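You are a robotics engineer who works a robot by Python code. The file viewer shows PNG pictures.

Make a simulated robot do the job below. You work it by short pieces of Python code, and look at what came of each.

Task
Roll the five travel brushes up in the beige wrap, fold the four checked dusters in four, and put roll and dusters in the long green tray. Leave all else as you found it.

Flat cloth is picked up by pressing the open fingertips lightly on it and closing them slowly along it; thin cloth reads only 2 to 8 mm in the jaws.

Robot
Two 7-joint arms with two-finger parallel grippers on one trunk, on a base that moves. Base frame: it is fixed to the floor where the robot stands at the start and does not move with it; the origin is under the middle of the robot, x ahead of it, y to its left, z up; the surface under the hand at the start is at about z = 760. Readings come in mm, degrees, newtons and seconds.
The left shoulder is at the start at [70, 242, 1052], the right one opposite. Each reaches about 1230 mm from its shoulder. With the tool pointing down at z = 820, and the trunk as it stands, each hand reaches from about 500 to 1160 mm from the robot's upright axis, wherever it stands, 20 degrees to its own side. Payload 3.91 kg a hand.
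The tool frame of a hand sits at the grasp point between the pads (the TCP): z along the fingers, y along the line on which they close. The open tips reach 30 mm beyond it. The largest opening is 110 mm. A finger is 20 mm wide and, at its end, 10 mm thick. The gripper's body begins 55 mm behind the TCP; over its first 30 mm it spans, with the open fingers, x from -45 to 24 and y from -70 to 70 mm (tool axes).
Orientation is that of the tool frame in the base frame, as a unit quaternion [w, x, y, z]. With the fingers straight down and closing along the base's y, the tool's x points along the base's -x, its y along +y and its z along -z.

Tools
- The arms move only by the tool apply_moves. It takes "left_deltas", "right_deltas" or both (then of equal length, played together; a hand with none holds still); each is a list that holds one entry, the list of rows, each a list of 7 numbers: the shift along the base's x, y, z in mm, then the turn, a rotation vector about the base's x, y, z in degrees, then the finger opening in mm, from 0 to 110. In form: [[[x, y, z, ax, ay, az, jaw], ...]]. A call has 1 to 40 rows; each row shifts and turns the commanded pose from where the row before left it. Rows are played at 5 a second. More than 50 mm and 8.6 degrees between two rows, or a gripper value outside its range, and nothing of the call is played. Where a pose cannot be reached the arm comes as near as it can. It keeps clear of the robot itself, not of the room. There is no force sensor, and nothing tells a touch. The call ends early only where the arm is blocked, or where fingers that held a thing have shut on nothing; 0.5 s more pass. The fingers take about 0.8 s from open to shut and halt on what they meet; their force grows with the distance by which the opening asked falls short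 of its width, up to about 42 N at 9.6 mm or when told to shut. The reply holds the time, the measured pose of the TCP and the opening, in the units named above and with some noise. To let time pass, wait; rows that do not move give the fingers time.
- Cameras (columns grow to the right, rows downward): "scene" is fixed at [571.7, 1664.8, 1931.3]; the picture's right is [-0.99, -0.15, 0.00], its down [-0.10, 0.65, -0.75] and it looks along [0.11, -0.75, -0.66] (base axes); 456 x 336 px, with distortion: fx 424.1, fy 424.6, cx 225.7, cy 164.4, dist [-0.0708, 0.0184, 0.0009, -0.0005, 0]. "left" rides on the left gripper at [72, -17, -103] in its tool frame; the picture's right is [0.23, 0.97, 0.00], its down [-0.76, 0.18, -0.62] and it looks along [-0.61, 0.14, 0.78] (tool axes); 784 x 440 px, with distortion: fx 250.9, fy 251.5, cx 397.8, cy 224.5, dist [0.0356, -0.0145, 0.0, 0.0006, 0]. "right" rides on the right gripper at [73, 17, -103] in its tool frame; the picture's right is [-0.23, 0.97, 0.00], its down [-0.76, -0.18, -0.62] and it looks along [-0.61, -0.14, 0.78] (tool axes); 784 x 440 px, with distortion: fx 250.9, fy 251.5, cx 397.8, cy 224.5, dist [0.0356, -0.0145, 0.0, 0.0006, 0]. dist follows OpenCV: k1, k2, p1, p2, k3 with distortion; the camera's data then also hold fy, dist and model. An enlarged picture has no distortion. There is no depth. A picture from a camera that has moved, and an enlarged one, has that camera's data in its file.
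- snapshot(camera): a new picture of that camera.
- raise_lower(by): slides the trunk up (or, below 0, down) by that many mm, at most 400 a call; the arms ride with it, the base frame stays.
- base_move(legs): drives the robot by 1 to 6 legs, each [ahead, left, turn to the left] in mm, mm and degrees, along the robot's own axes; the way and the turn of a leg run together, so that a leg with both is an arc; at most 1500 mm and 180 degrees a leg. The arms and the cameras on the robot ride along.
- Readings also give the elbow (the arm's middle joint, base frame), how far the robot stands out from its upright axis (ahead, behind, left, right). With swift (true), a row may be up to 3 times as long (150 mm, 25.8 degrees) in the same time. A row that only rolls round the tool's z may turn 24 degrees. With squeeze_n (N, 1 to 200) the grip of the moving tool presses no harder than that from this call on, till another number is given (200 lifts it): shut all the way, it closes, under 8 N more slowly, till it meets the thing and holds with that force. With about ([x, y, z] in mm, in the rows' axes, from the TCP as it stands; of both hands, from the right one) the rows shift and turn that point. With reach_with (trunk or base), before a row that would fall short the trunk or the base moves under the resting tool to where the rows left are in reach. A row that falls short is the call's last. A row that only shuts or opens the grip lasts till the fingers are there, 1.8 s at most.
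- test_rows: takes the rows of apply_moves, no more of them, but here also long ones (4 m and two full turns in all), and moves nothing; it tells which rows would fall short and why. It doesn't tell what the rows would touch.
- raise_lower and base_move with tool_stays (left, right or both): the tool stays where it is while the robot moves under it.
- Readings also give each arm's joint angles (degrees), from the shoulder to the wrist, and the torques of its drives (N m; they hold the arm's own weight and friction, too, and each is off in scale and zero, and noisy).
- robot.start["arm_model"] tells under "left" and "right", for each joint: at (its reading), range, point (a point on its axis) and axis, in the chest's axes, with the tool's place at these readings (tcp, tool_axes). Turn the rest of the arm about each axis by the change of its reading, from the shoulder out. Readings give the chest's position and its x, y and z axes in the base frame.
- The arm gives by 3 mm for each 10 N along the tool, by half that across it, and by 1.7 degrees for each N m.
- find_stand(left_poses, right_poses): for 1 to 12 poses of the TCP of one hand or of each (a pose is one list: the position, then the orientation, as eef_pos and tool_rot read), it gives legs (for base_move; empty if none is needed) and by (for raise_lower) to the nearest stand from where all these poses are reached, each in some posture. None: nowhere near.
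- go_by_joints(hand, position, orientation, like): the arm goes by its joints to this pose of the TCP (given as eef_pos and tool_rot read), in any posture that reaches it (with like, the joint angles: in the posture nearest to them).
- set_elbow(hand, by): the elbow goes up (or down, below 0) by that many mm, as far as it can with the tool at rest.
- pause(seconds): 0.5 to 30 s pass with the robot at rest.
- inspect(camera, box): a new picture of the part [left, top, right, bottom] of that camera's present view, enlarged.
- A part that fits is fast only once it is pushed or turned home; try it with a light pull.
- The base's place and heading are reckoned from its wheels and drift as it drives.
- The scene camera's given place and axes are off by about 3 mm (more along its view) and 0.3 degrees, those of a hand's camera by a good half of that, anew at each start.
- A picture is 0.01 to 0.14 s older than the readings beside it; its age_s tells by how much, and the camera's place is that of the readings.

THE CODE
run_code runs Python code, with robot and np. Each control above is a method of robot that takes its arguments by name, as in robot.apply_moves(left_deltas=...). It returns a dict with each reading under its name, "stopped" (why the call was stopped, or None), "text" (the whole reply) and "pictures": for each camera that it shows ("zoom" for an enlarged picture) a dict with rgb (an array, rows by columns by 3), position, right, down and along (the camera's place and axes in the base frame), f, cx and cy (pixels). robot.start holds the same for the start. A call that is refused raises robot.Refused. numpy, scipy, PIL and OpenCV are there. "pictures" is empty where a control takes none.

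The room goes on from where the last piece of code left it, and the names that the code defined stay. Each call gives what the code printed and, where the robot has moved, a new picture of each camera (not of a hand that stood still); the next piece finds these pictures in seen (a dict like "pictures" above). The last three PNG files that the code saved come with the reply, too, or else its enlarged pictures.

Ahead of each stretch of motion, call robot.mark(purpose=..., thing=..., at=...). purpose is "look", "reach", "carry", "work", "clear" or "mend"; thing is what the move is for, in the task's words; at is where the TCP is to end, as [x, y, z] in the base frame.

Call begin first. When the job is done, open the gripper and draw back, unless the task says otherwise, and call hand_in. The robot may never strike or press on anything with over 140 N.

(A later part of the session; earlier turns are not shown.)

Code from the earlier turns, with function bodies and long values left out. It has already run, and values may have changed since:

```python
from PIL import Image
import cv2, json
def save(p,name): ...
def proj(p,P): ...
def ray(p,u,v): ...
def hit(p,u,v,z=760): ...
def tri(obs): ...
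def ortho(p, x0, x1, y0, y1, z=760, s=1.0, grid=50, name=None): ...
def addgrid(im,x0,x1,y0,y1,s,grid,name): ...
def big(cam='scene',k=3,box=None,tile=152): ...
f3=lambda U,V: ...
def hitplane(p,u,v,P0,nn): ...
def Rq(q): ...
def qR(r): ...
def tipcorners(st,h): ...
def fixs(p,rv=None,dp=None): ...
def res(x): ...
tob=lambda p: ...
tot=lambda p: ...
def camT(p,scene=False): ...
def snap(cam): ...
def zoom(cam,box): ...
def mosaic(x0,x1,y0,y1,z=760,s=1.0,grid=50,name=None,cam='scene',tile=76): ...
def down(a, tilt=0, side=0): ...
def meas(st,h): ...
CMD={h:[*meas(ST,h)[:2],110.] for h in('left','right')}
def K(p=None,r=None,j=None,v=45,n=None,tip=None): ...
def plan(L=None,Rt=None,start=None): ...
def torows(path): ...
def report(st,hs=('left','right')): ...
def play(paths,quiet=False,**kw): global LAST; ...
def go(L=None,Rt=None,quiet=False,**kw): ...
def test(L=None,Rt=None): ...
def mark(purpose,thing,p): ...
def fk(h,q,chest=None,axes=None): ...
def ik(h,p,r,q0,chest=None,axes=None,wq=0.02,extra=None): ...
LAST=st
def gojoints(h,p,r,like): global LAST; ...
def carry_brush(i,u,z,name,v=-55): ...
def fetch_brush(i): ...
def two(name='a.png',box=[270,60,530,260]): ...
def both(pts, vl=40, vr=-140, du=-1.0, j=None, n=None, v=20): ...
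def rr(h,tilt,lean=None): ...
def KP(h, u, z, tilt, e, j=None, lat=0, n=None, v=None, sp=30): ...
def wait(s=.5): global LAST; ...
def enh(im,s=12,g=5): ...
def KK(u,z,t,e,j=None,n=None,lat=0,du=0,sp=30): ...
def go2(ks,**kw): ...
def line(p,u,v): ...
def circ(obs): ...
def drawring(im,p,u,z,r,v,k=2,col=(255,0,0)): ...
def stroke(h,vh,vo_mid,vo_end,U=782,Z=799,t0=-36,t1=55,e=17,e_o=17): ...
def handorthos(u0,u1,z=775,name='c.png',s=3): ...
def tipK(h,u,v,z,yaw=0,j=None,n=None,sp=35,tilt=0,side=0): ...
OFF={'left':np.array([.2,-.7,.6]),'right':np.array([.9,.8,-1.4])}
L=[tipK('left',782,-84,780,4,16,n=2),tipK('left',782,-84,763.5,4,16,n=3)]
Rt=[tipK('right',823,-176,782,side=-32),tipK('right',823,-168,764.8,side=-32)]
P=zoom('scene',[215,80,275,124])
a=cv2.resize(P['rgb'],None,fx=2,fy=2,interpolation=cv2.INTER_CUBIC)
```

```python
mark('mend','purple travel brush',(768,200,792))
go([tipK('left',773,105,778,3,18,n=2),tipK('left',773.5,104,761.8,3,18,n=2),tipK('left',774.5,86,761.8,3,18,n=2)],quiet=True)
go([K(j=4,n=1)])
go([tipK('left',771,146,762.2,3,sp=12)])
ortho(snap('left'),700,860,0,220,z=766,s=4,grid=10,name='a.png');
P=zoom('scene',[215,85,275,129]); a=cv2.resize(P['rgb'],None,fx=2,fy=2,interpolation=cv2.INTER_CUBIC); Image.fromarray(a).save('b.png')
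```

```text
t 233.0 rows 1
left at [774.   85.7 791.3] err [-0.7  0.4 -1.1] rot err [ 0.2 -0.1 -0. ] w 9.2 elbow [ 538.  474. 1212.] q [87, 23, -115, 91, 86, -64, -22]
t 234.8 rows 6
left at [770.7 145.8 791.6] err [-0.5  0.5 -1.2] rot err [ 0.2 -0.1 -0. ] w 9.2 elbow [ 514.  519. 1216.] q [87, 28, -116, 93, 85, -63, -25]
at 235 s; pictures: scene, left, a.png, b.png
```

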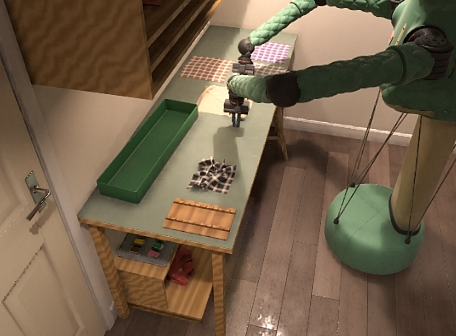

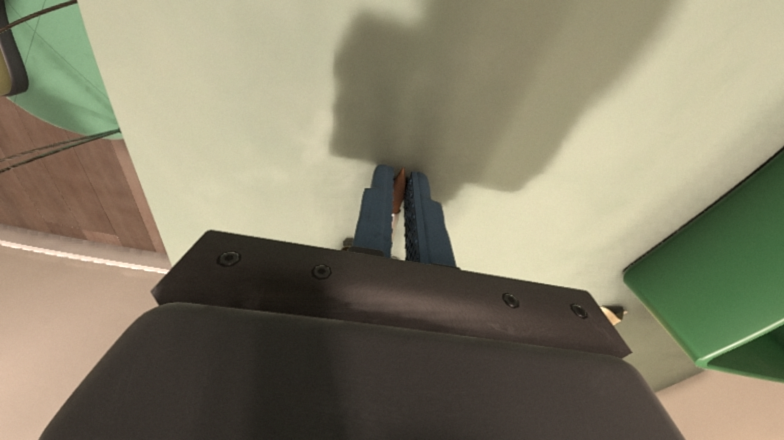

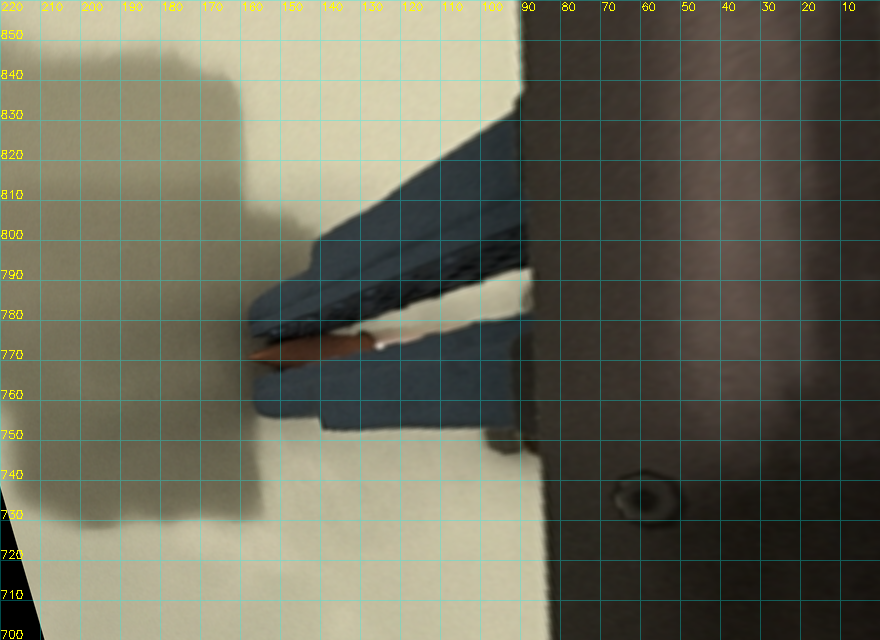

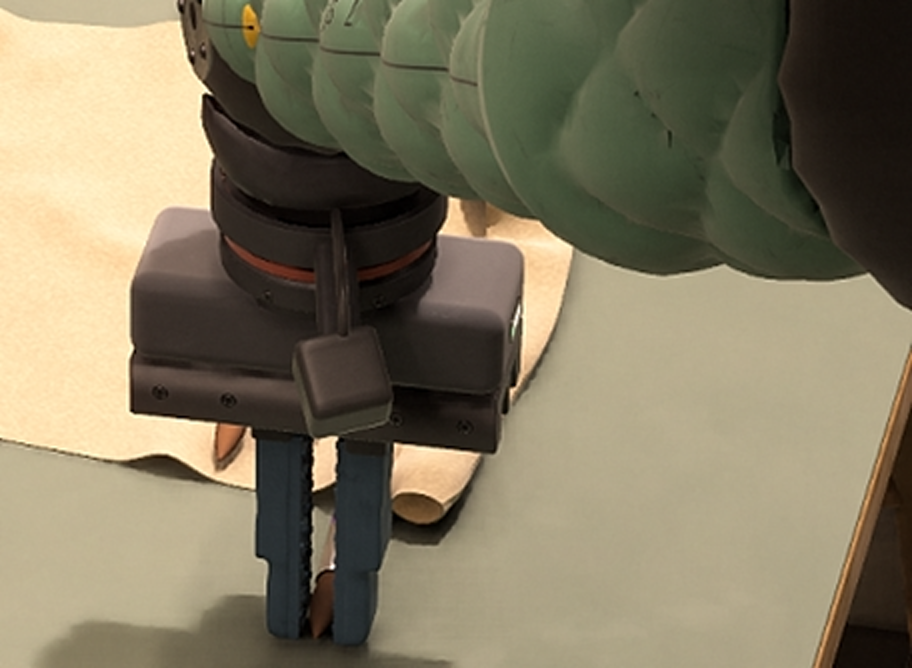

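```python
mark('mend','purple travel brush',(768,285,792))
go([tipK('left',769,285,762.2,1,sp=25)],quiet=True)
go([K(j=22,n=1),tipK('left',769,280,795,0,n=2),tipK('left',769,205,800,0)],[K(),tipK('right',822,-175,790,side=-28),tipK('right',790,-150,830,side=0)])
ortho(snap('left'),690,900,0,320,z=765,s=3,grid=20,name='a.png');
ortho(snap('right'),690,900,-230,0,z=765,s=4,grid=20,name='c.png');
P=zoom('scene',[215,80,275,124]); a=cv2.resize(P['rgb'],None,fx=2,fy=2,interpolation=cv2.INTER_CUBIC); Image.fromarray(a).save('b.png')
```

```text
t 238.7 rows 7
left at [768.6 204.3 830.4] err [-0.6  0.  -0.2] rot err [0.2 0.1 0.1] w 21.4 elbow [ 487.  564. 1246.] q [91, 34, -116, 97, 87, -64, -32]
right at [ 789.4 -149.8  860.5] err [-1.5 -0.6  1.9] rot err [-0.   0.2 -0.1] w 0.0 elbow [ 536. -546. 1247.] q [92, 44, -113, 101, 86, -68, -27]
at 239 s; pictures: scene, right, left, a.png, c.png, b.png
```

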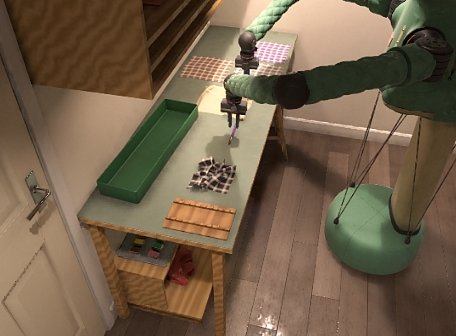

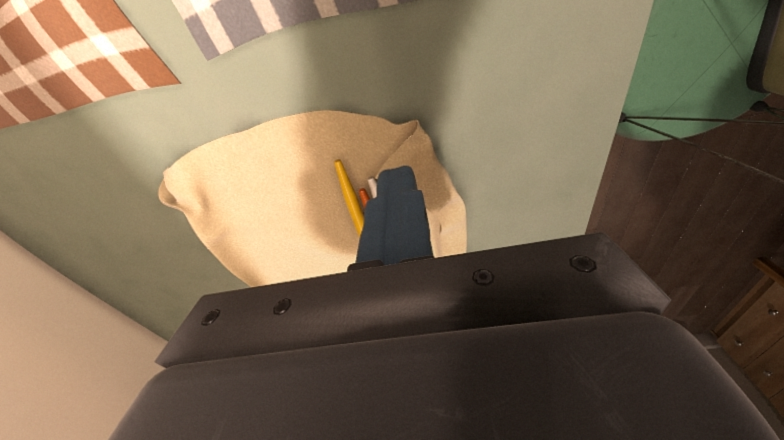

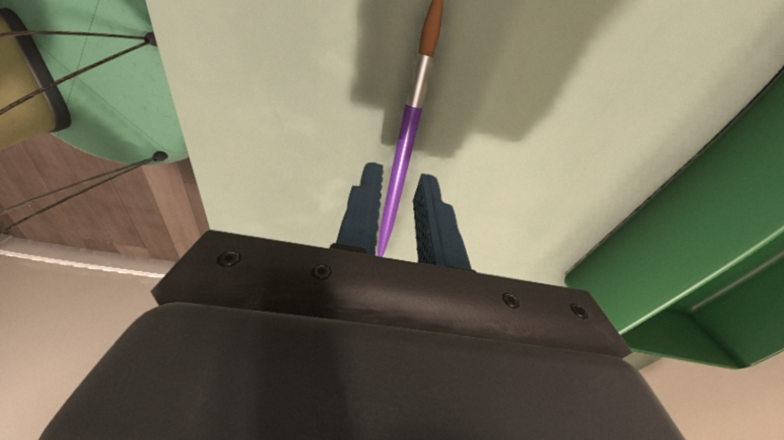

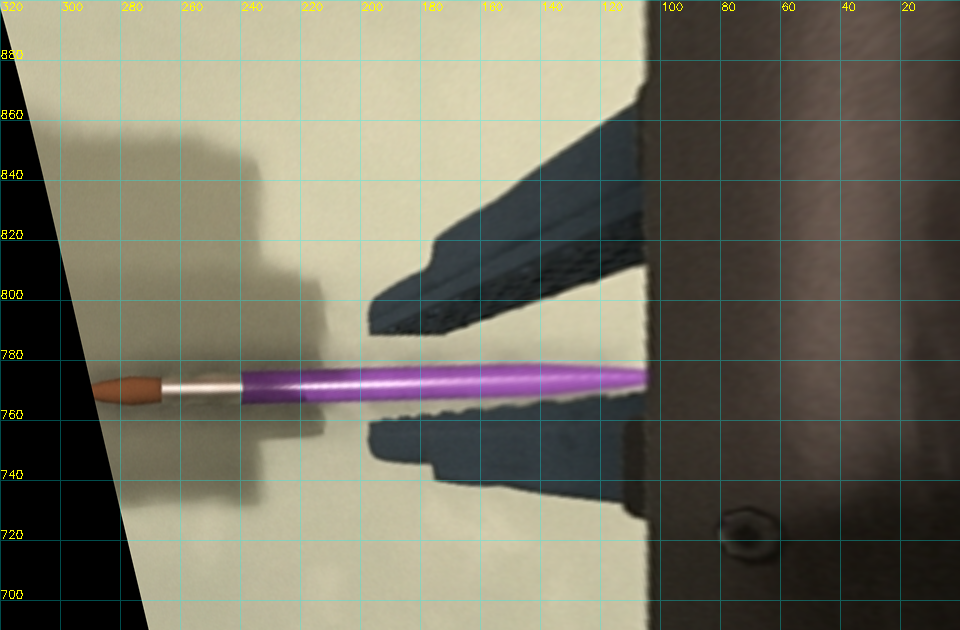

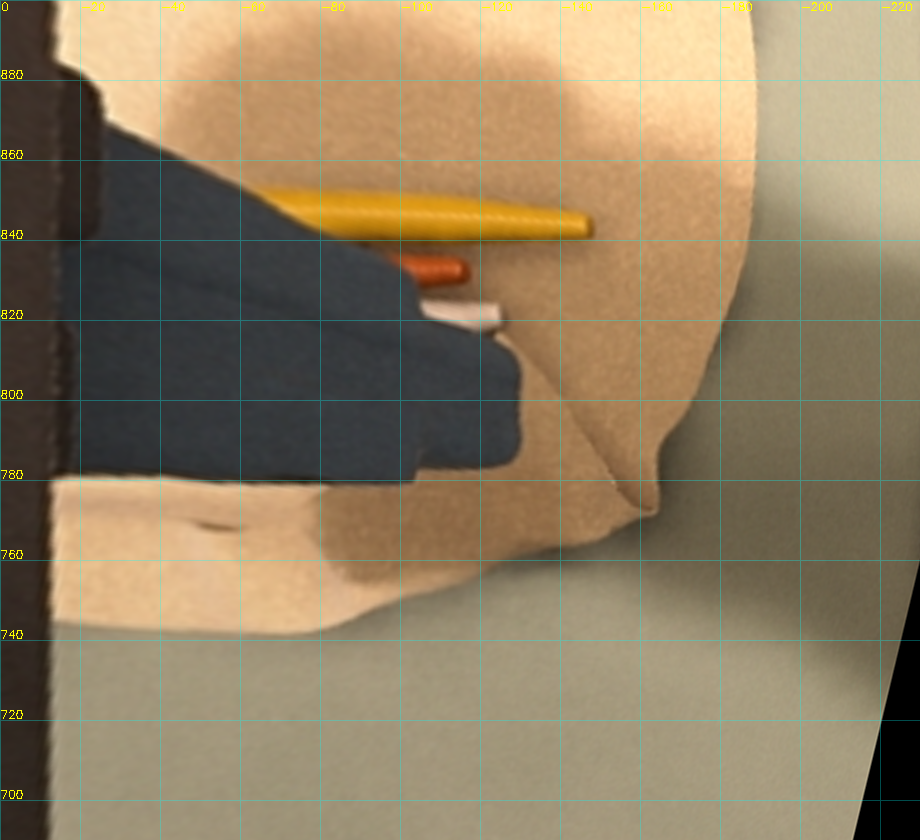

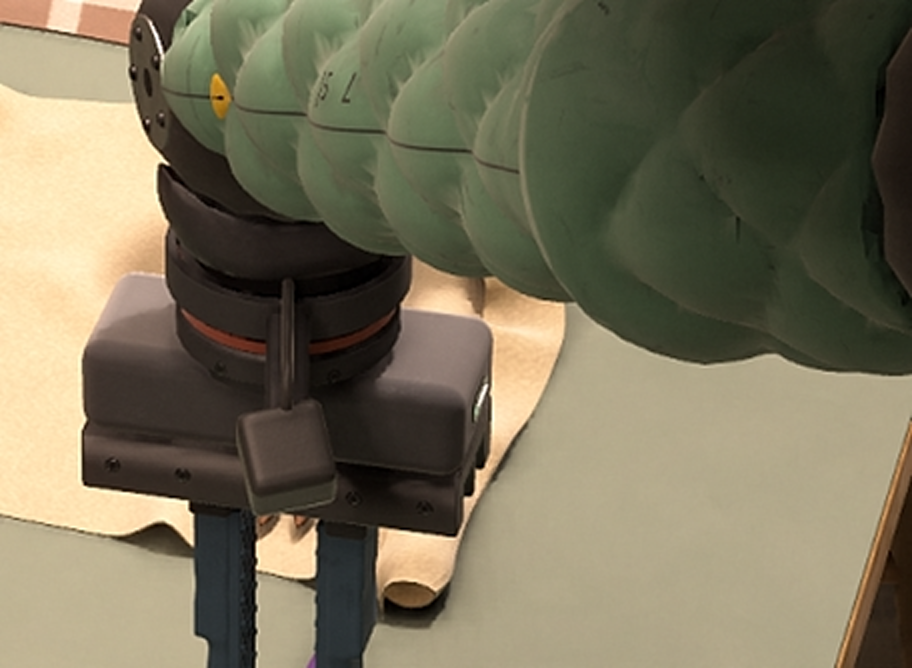

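```python
print(CMD)
m=mosaic(680,1060,-230,330,765,2,20,'m.png')
big()
```

```text
{'left': [array([769.2, 204.3, 830.6]), Rotation.from_matrix(array([[ 0.,  1.,  0.],
                            [ 1.,  0.,  0.],
                            [ 0.,  0., -1.]])), 22.0], 'right': [array([ 790.9, -149.2,  858.6]), Rotation.from_matrix(array([[ 0., -1.,  0.],
                            [-1.,  0., -0.],
                            [ 0.,  0., -1.]])), 0.0]}
at 239 s; pictures: m.png
```

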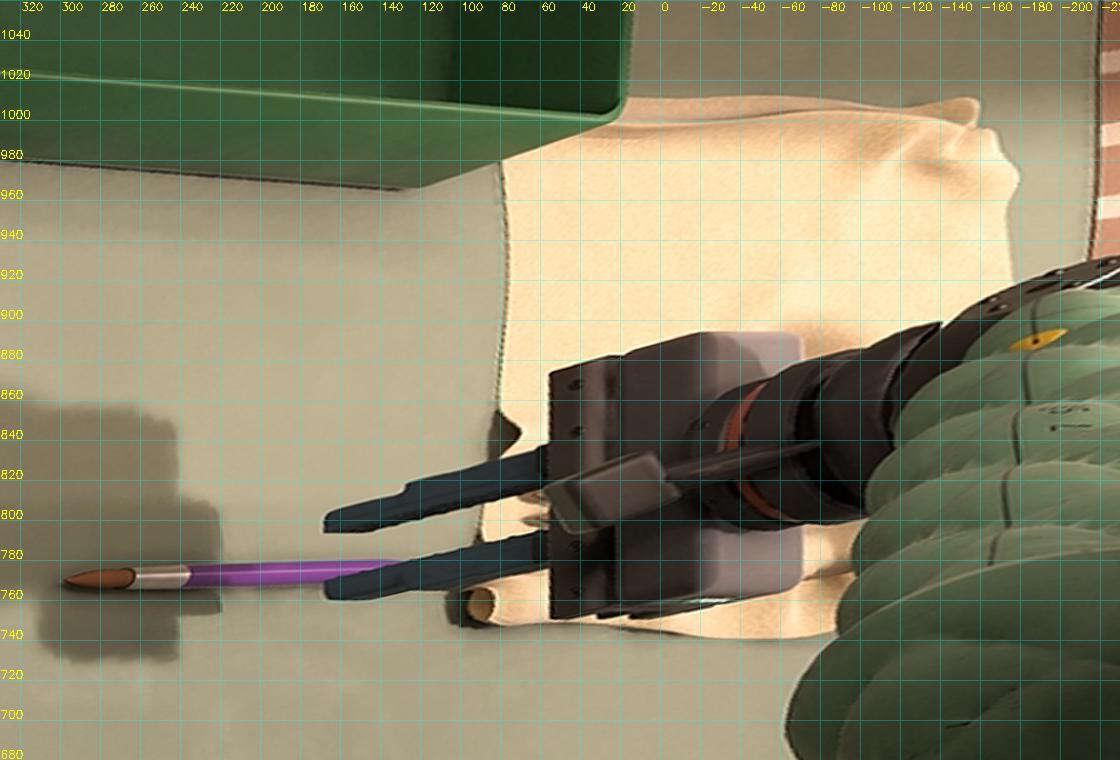

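```python
save(snap('left'),'a.png'); save(snap('right'),'b.png')
a=ortho(snap('left'),690,1040,-200,120,z=765,s=2,grid=20)
b=ortho(snap('right'),690,1040,-220,100,z=765,s=2,grid=20)
Image.fromarray(np.hstack([a,b])).save('c.png')
print(robot.start['text'][:1500])
```

```text
time_s: 0.0
left_eef_pos: [459.0, 557.1, 981.1]
left_tool_rot: [0.0, 0.0, 1.0, 0.0]
left_width: 110.2
left_joint angles: [-20.2, 77.1, 45.0, 130.3, 95.9, -116.0, 34.4]
left_joint torques: [11.53, 46.14, 18.07, 1.26, -0.18, 0.29, 0.43]
left_elbow: [62.0, 775.0, 953.0]
right_eef_pos: [904.3, 23.3, 928.9]
right_tool_rot: [0.0, 0.001, 1.0, -0.001]
right_width: 110.2
right_joint angles: [73.8, 11.6, -53.6, 75.4, 63.4, -115.6, 52.3]
right_joint torques: [59.21, -4.96, 13.29, 8.42, 0.09, -0.5, 0.4]
right_elbow: [591.0, -322.0, 923.0]
trunk travel left (down, up): [-497.0, 443.0]
robot x, y, heading: [-2.8, -1.3, -0.1]
stands out: [970.0, 270.0, 870.0, 420.0]
chest position: [8.6, 4.4, 1050.8]
chest axes: [[1.0, 0.0, -0.0081], [0.0, 1.0, -0.0042], [0.0081, 0.0042, 1.0]]
at 239 s; pictures: a.png, b.png, c.png
```

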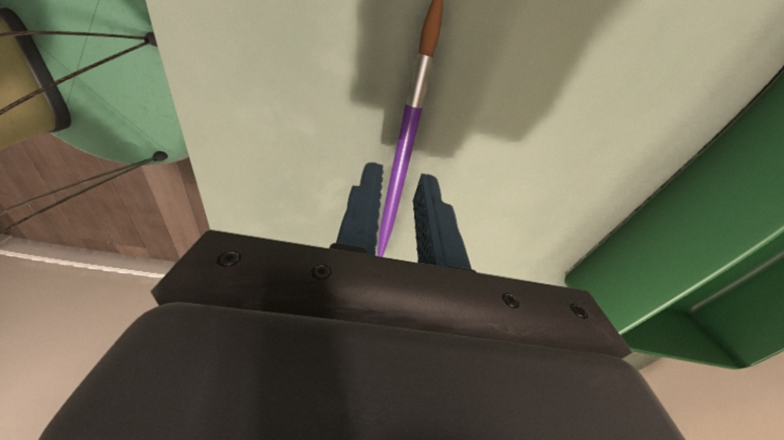

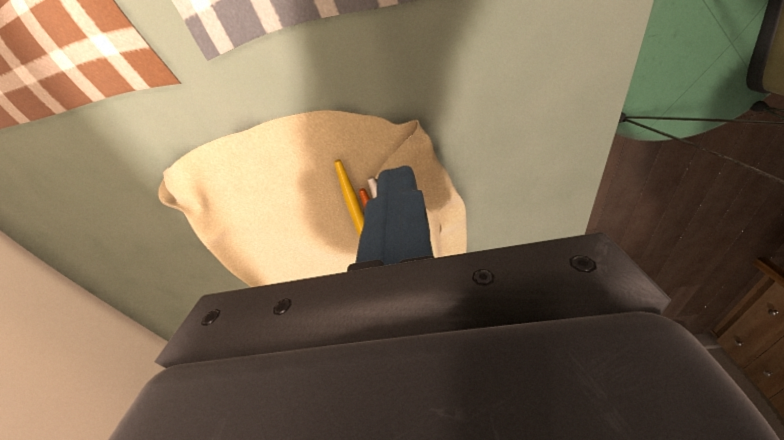

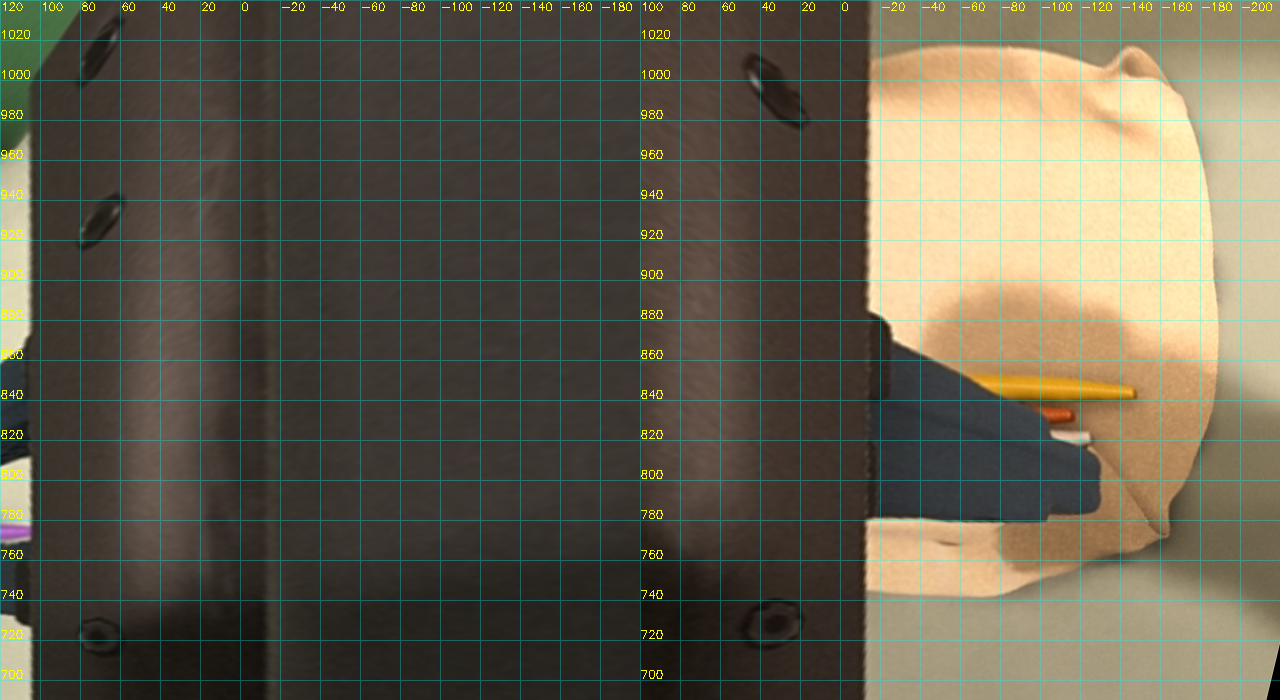

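```python
a=zoom('right',[140,130,270,260]); save(a,'a.png')
b=zoom('right',[320,100,490,250]); save(b,'b.png')
s=snap('scene'); uv=proj(s,np.array([[990,-150,765.],[757,80,770]])); print(uv)
c1=zoom('scene',[uv[0,0]-30,uv[0,1]-22,uv[0,0]+30,uv[0,1]+22]); c2=zoom('scene',[uv[1,0]-30,uv[1,1]-22,uv[1,0]+30,uv[1,1]+22])
Image.fromarray(np.hstack([cv2.resize(c1['rgb'],None,fx=1.5,fy=1.5,interpolation=cv2.INTER_CUBIC),cv2.resize(c2['rgb'],None,fx=1.5,fy=1.5,interpolation=cv2.INTER_CUBIC)])).save('c.png')
for h in ('left','right'):
    print([ (j['range']) for j in robot.start['arm_model'][h]['joints']] if 'joints' in robot.start['arm_model'][h] else robot.start['arm_model'][h])
print(LAST['text'])
```

```text
[[209.08601404  87.50919646]
 [242.52530272 117.14586734]]
{'at': [-20.18, 77.09, 44.98, 130.3, 95.94, -116.0, 34.42], 'range': [[-66.0, 170.0], [-23.0, 147.0], [-147.0, 147.0], [2.0, 144.0], [-164.0, 164.0], [-115.0, 115.0], [-172.0, 172.0]], 'point': [[61.4, 151.4, 1.9], [61.4, 238.1, 2.2], [49.2, 396.4, -31.2], [54.0, 771.5, -94.0], [190.6, 721.1, -18.7], [439.8, 547.3, 132.9], [440.7, 547.8, 78.0]], 'axis': [[0.0, -1.0, -0.0042], [0.9414, 0.0015, -0.3373], [0.0754, -0.9756, 0.2063], [0.4329, -0.1543, -0.8881], [-0.7338, 0.5118, -0.4467], [-0.5655, -0.8246, -0.0159], [-0.0166, -0.0079, 0.9998]], 'slides': [False, False, False, False, False, False, False], 'tcp': [442.9, 548.8, -57.0], 'tool_axes': [[-0.9999, 0.0004, -0.0166], [0.0003, 1.0, 0.0079], [0.0166, 0.0079, -0.9998]]}
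{'at': [73.75, 11.6, -53.57, 75.37, 63.44, -115.6, 52.31], 'range': [[-66.0, 170.0], [-23.0, 147.0], [-147.0, 147.0], [2.0, 144.0], [-164.0, 164.0], [-115.0, 115.0], [-172.0, 172.0]], 'point': [[61.4, -160.3, 0.6], [61.4, -246.9, 0.2], [214.4, -279.4, -43.2], [583.0, -325.9, -124.6], [700.9, -227.0, -67.9], [885.9, 14.0, 83.5], [886.8, 14.4, 28.5]], 'axis': [[0.0, -1.0, -0.0042], [-0.272, 0.004, -0.9623], [0.9427, -0.1999, -0.2673], [0.104, -0.5851, 0.8043], [0.5449, 0.71, 0.4461], [0.7907, -0.6121, 0.0085], [0.0163, 0.0072, -0.9998]], 'slides': [False, False, False, False, False, False, False], 'tcp': [889.0, 15.4, -106.5], 'tool_axes': [[-0.9999, 0.0009, -0.0163], [0.0008, 1.0, 0.0072], [0.0163, 0.0072, -0.9998]]}
time_s: 238.7
left_eef_pos: [784.4, 131.1, 830.4]
left_tool_rot: [-0.002, 0.739, 0.674, 0.001]
left_width: 21.4
left_joint angles: [91.4, 33.8, -116.3, 96.9, 87.3, -64.5, -31.8]
left_joint torques: [51.4, 3.12, 20.8, 2.55, -0.34, 0.33, 0.34]
left_elbow: [538.0, 516.0, 1246.0]
right_eef_pos: [771.8, -223.4, 860.5]
right_tool_rot: [-0.001, -0.672, 0.74, 0.001]
right_width: 0.0
right_joint angles: [91.5, 44.1, -113.0, 101.3, 86.2, -68.0, -26.7]
right_joint torques: [47.39, -4.37, 14.98, 2.34, 0.2, -0.38, 0.2]
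right_elbow: [482.0, -594.0, 1247.0]
left joints allow a turn about the tool's z of: [130.0, -200.0]
right joints allow a turn about the tool's z of: [200.0, -140.0]
trunk travel left (down, up): [-701.0, 239.0]
robot x, y, heading: [-2.8, -1.3, -0.1]
stands out: [850.0, 270.0, 610.0, 690.0]
chest position: [13.6, -0.9, 1249.8]
chest axes: [[0.9999, 0.0, -0.0109], [0.0, 1.0, 0.0007], [0.0109, -0.0007, 0.9999]]
at 239 s; pictures: a.png, b.png, c.png
```

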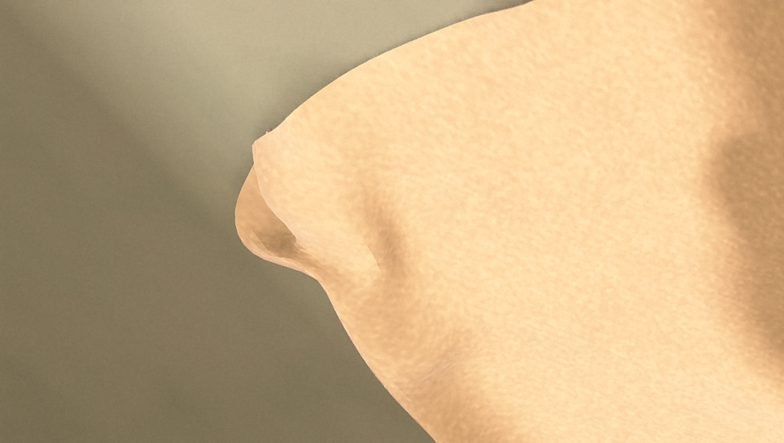

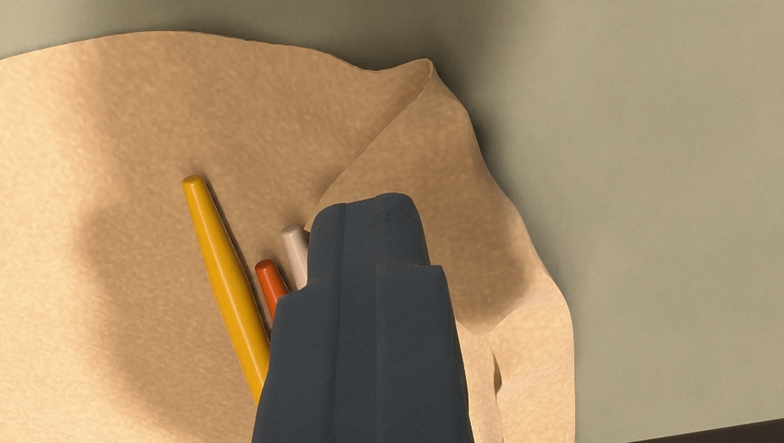

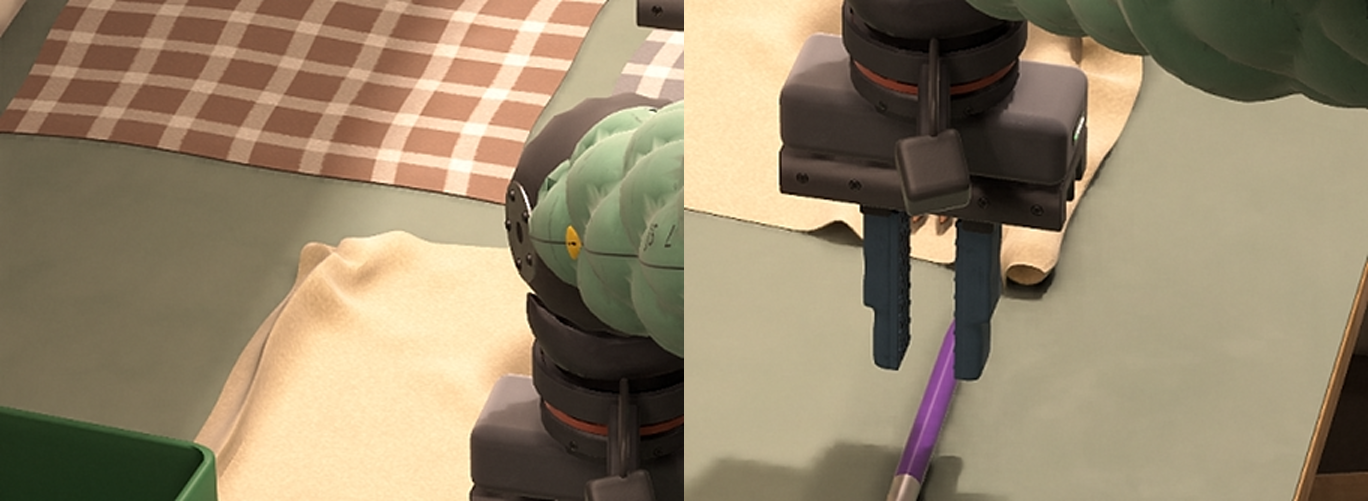

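```python
mark('mend','beige wrap',(695,-170,795))
Rt=[tipK('right',789,-139,785,j=0,sp=30),tipK('right',789,-139,764.3,sp=12),tipK('right',770,-146,764.3,sp=12),tipK('right',700,-168,764.3,sp=16),tipK('right',690,-165,790,sp=20),tipK('right',700,-150,830,sp=30)]
test(None,Rt)
go(None,Rt)
save(snap('right'),'a.png')
m=mosaic(660,1060,-230,130,765,2,20,'m.png')
```

```text
13 every row is in reach
t 241.8 rows 13
right at [ 699.4 -150.1  860.2] err [-1.5 -0.9  1.6] rot err [-0.   0.3 -0.1] w 0.0 elbow [ 512. -578. 1248.] q [92, 48, -114, 114, 81, -68, -18]
at 242 s; pictures: scene, right, a.png, m.png
```

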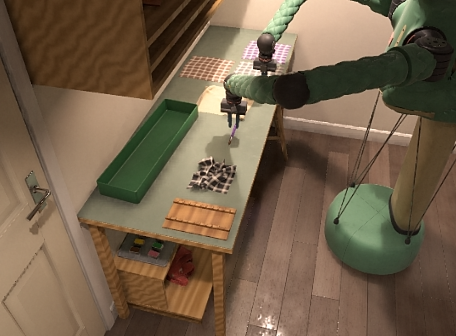

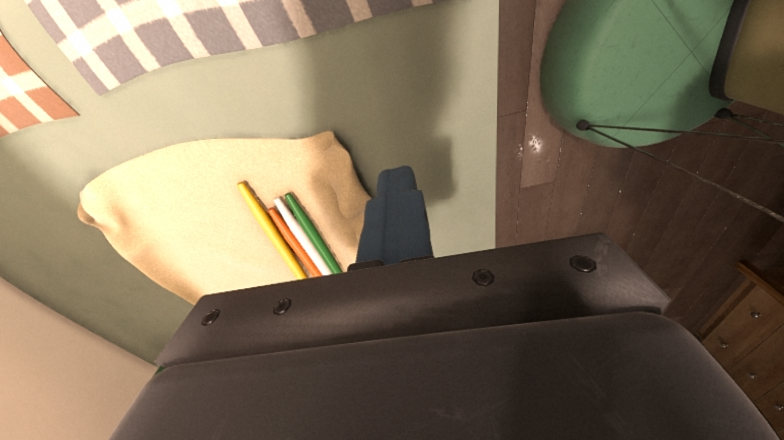

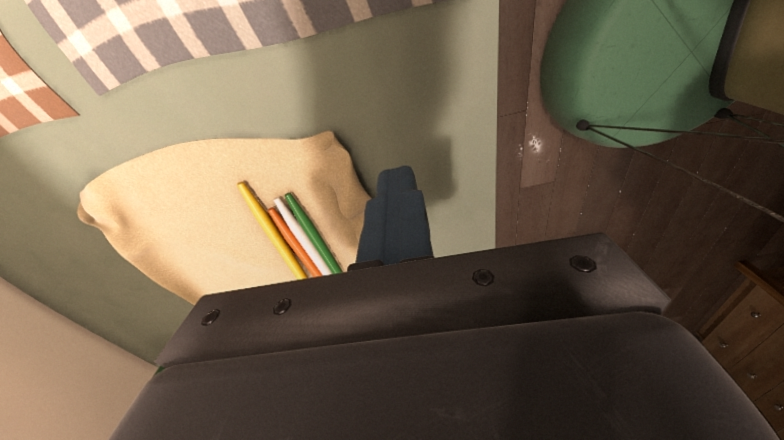

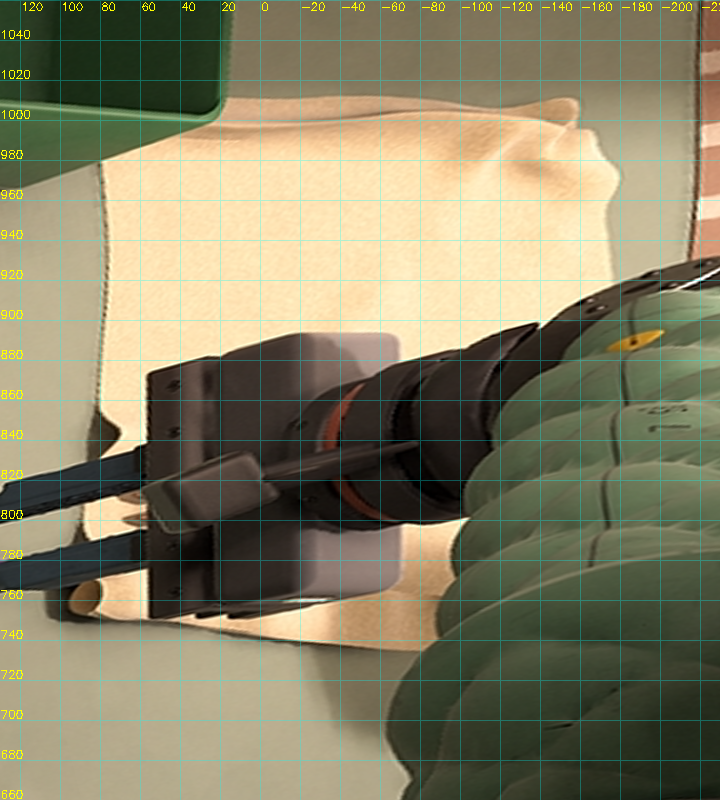

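```python
b=zoom('right',[240,115,420,285]); save(b,'b.png')
ortho(snap('right'),660,900,-230,0,z=765,s=3,grid=20,name='c.png')
```

```text
at 242 s; pictures: b.png, c.png
```

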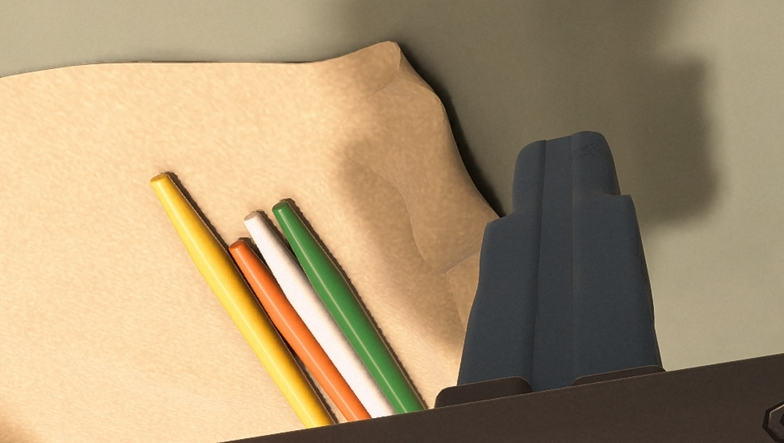

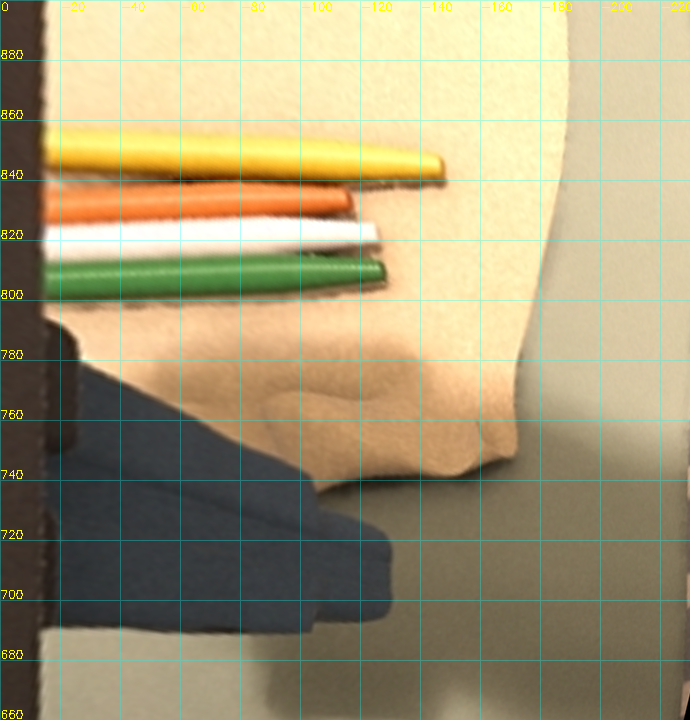

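```python
s=snap('scene'); uv=proj(s,np.array([[760,80,770.]]))[0]
c=zoom('scene',[uv[0]-14,uv[1]-10,uv[0]+14,uv[1]+10]); print(c['rgb'].shape,c['f'])
Image.fromarray(cv2.resize(c['rgb'],None,fx=2,fy=2,interpolation=cv2.INTER_CUBIC)).save('a.png')
b=zoom('right',[300,125,385,235]); 
im=b['rgb'].astype(float); im=np.clip((im-np.array([120,80,40]))*2.2,0,255).astype(np.uint8)
Image.fromarray(cv2.resize(im,None,fx=1.6,fy=1.6,interpolation=cv2.INTER_CUBIC)).save('b.png')
```

```text
(334, 456, 3) 6383.2
at 242 s; pictures: a.png, b.png
```

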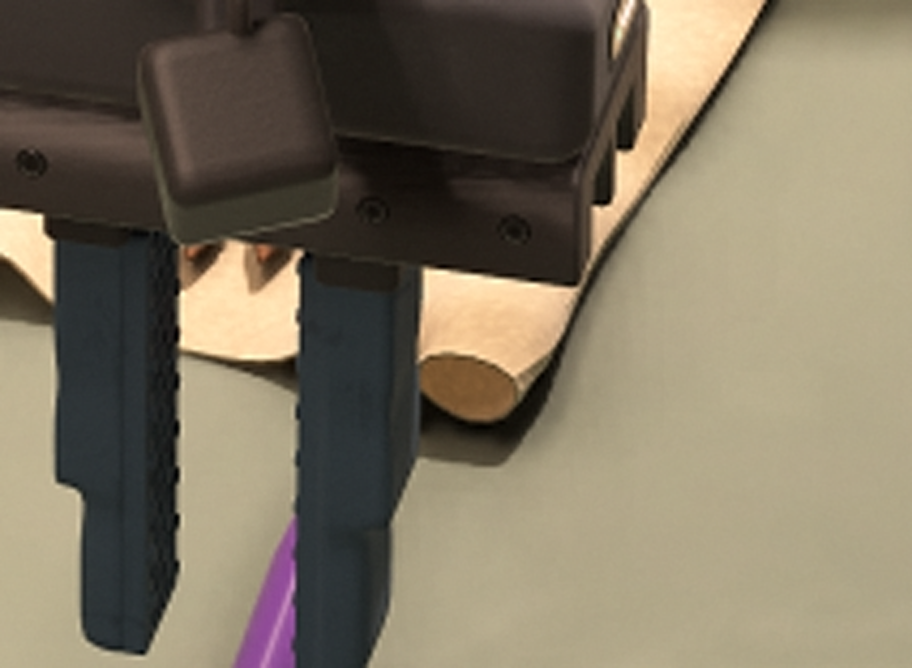

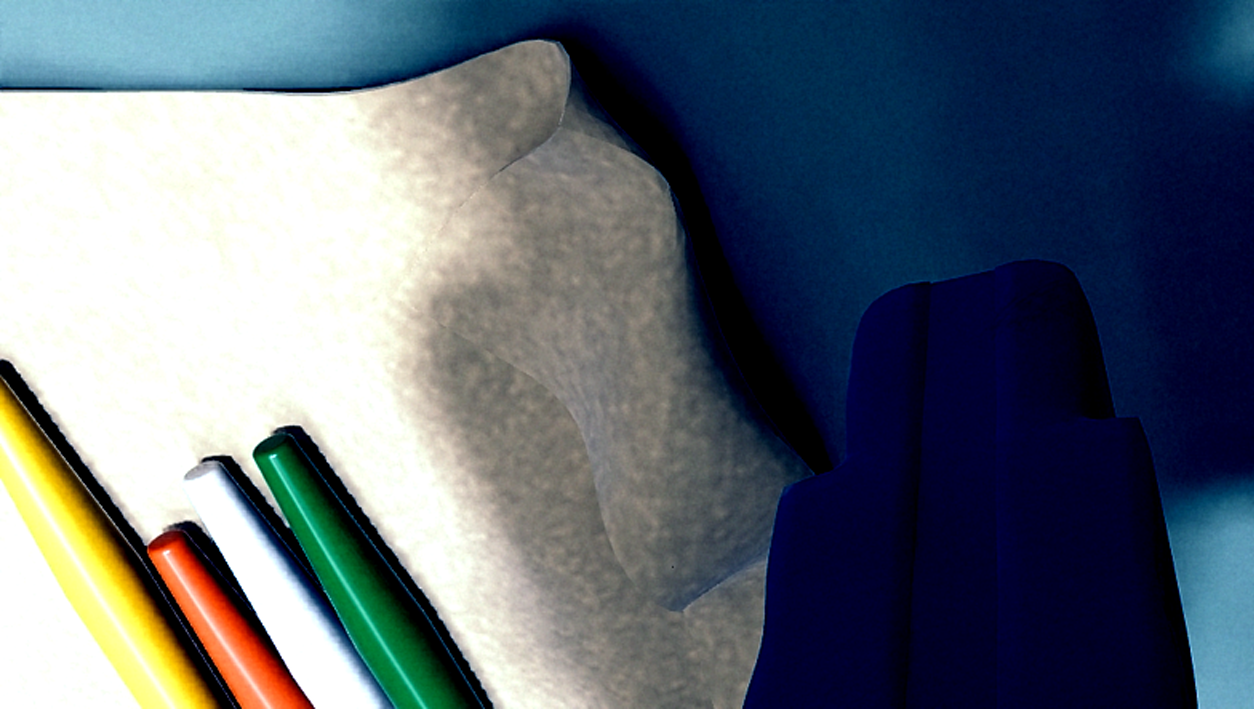

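```python
for nm,(x,y) in dict(c=(468,388),top=(455,355),bot=(480,422),l=(420,370),r=(517,395),sh=(500,463),sh2=(425,457),edge=(240,357),edge2=(185,350)).items():
    print(nm,[hit(c,x/2,y/2,z).round(1) for z in (760,770,780)])
pl=snap('left')
ortho(pl,730,810,120,320,z=766,s=5,grid=10,name='a.png')
m=mosaic(720,880,-120,140,772,4,20,'m.png',tile=50)
```

```text
c [array([762. ,  80.8, 760. ]), array([759. ,  94.7, 770. ]), array([756. , 108.6, 780. ])]
top [array([766. ,  72.4, 760. ]), array([763. ,  86.4, 770. ]), array([760. , 100.4, 780. ])]
bot [array([758.1,  89.4, 760. ]), array([755.1, 103.2, 770. ]), array([752.2, 117.1, 780. ])]
l [array([770.5,  77.8, 760. ]), array([767.4,  91.8, 770. ]), array([764.4, 105.7, 780. ])]
r [array([754. ,  80.7, 760. ]), array([751.1,  94.7, 770. ]), array([748.2, 108.6, 780. ])]
sh [array([752.5,  99.5, 760. ]), array([749.6, 113.2, 770. ]), array([746.7, 127. , 780. ])]
sh2 [array([764.4, 100.8, 760. ]), array([761.4, 114.5, 770. ]), array([758.4, 128.3, 780. ])]
edge [array([799.1,  81.3, 760. ]), array([795.8,  95.2, 770. ]), array([792.5, 109.2, 780. ])]
edge2 [array([808.1,  81.6, 760. ]), array([804.7,  95.5, 770. ]), array([801.3, 109.4, 780. ])]
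at 242 s; pictures: a.png, m.png
```

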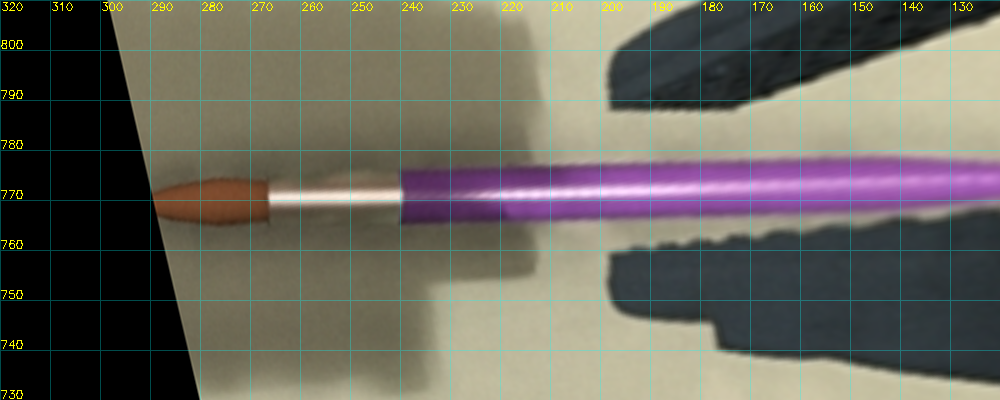

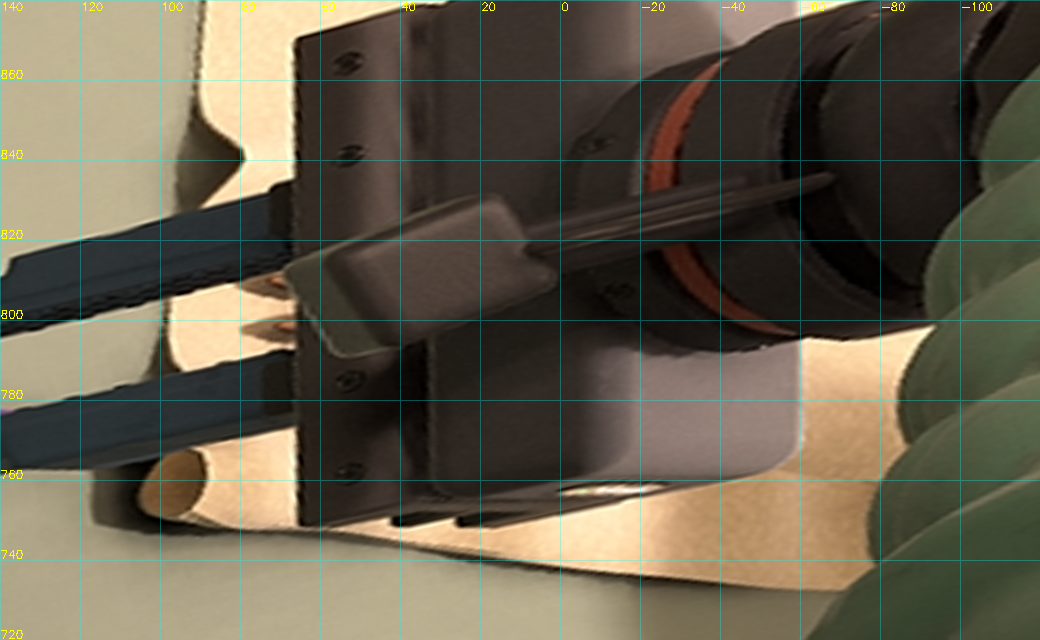

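```python
def anyK(h,u,v,z,a,j=None,n=None,sp=35,tilt=0,side=0):
    return K(tip=np.array([u,v,z])+OFF[h],r=down(a,tilt,side),j=j,n=n,v=sp)
mark('mend','beige wrap',(915,-5,789))
Rt=[anyK('right',860,-45,825,-25,j=70,sp=40),anyK('right',915,-5,785,0,j=100,sp=30),anyK('right',915,-5,759.5,0,j=100,sp=12)]
L=[tipK('left',770.6,240,795,1.4,j=22),tipK('left',770.6,245,780,1.4,j=22),tipK('left',770.6,245,761.5,1.4,j=22,sp=12)]
test(L,Rt)
go(L,Rt)
go([K(j=0,n=1)],None)
go([tipK('left',773.0,246,764.5,-5,n=3)],None)
two_=snap('left'); save(two_,'a.png')
m=mosaic(720,880,-20,200,768,4,20,'m.png',tile=50)
```

```text
15 every row is in reach
t 245.8 rows 15
left at [770.5 245.2 791.8] err [-0.3  0.9 -0.3] rot err [-0.3  0.1  0.2] w 21.4 elbow [ 474.  581. 1227.] q [89, 36, -118, 95, 86, -62, -34]
right at [914.7  -3.7 791.4] err [-1.2  0.5  3.3] rot err [ 0.1 -0.1  0. ] w 100.0 elbow [ 615. -365. 1189.] q [85, 23, -111, 73, 92, -66, -124]
t 246.4 rows 1
left at [770.8 244.2 792.1] err [ 0.  -0.1 -0. ] rot err [-0.   0.3  0.2] w 10.2 elbow [ 476.  579. 1227.] q [89, 36, -118, 95, 86, -62, -34]
t 247.3 rows 3
left at [773.8 245.8 794.9] err [ 0.6  0.5 -0.2] rot err [0.  0.  0.1] w 10.2 elbow [ 475.  580. 1228.] q [89, 36, -117, 95, 86, -62, -40]
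at 247 s; pictures: scene, right, left, a.png, m.png
```

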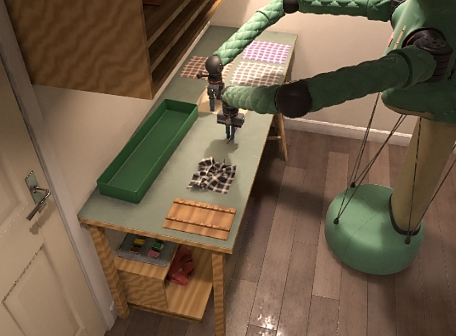

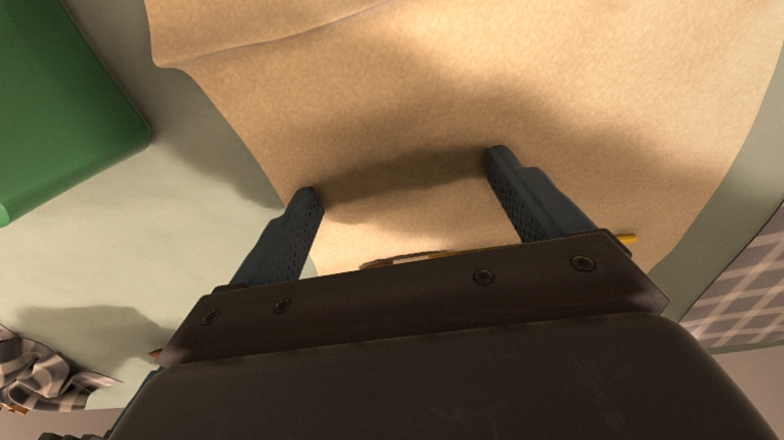

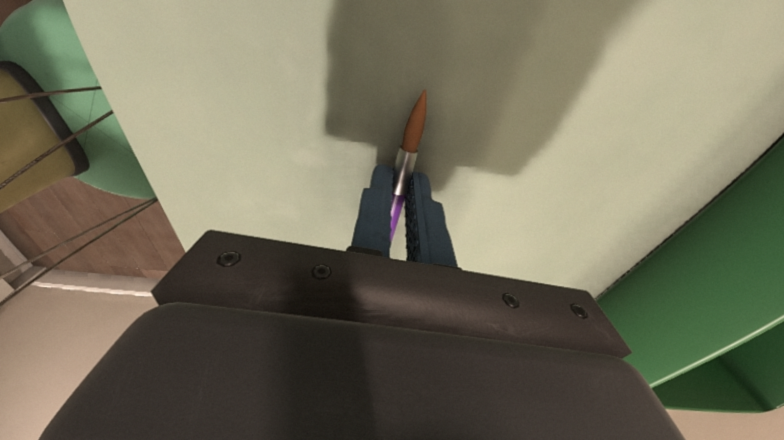

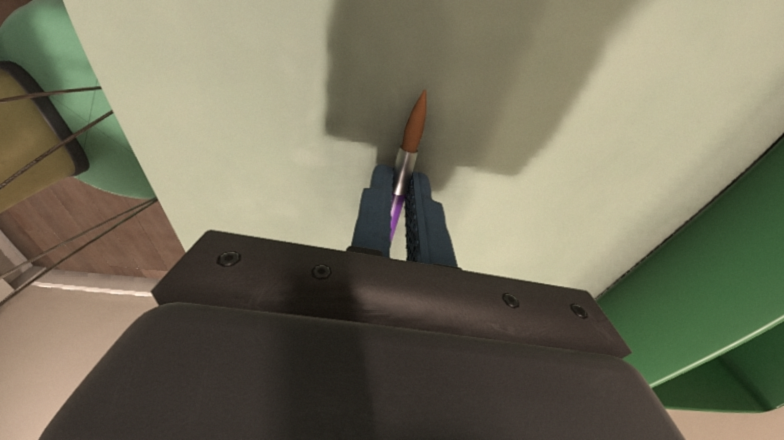

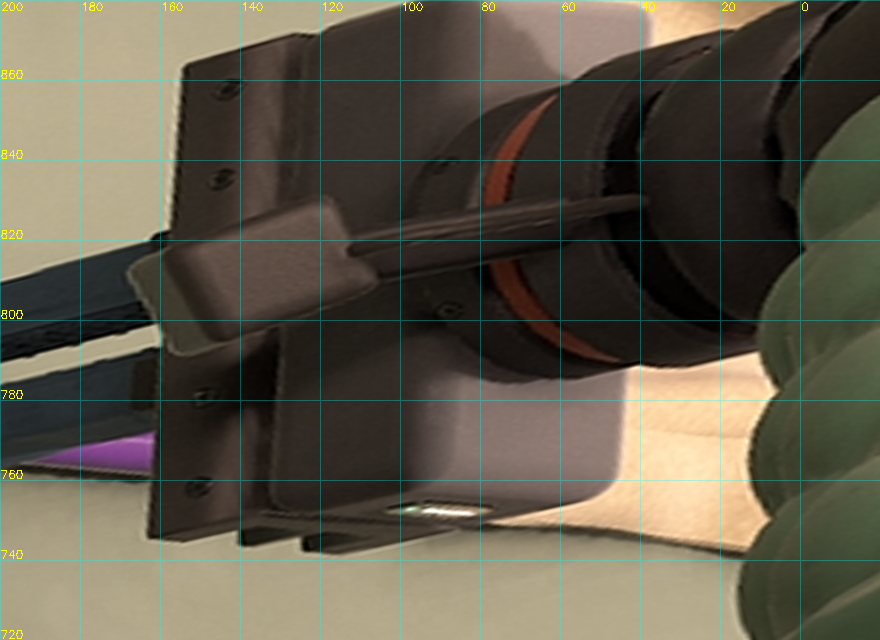

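```python
mark('mend','beige wrap',(760.5,110,795))
L=[tipK('left',770.2,220,764.8,-5,sp=12),tipK('left',760.5,110,765.2,-5,sp=18)]
go(L,None)
m=mosaic(700,880,-60,200,768,4,20,'m.png',tile=50)
save(zoom('left',[280,100,520,280]),'a.png')
```

```text
t 249.6 rows 9
left at [760.9 109.6 795.1] err [ 0.2  0.3 -0.7] rot err [-0.   0.2  0.1] w 10.2 elbow [ 528.  497. 1219.] q [88, 26, -116, 94, 85, -63, -30]
at 250 s; pictures: scene, left, m.png, a.png
```

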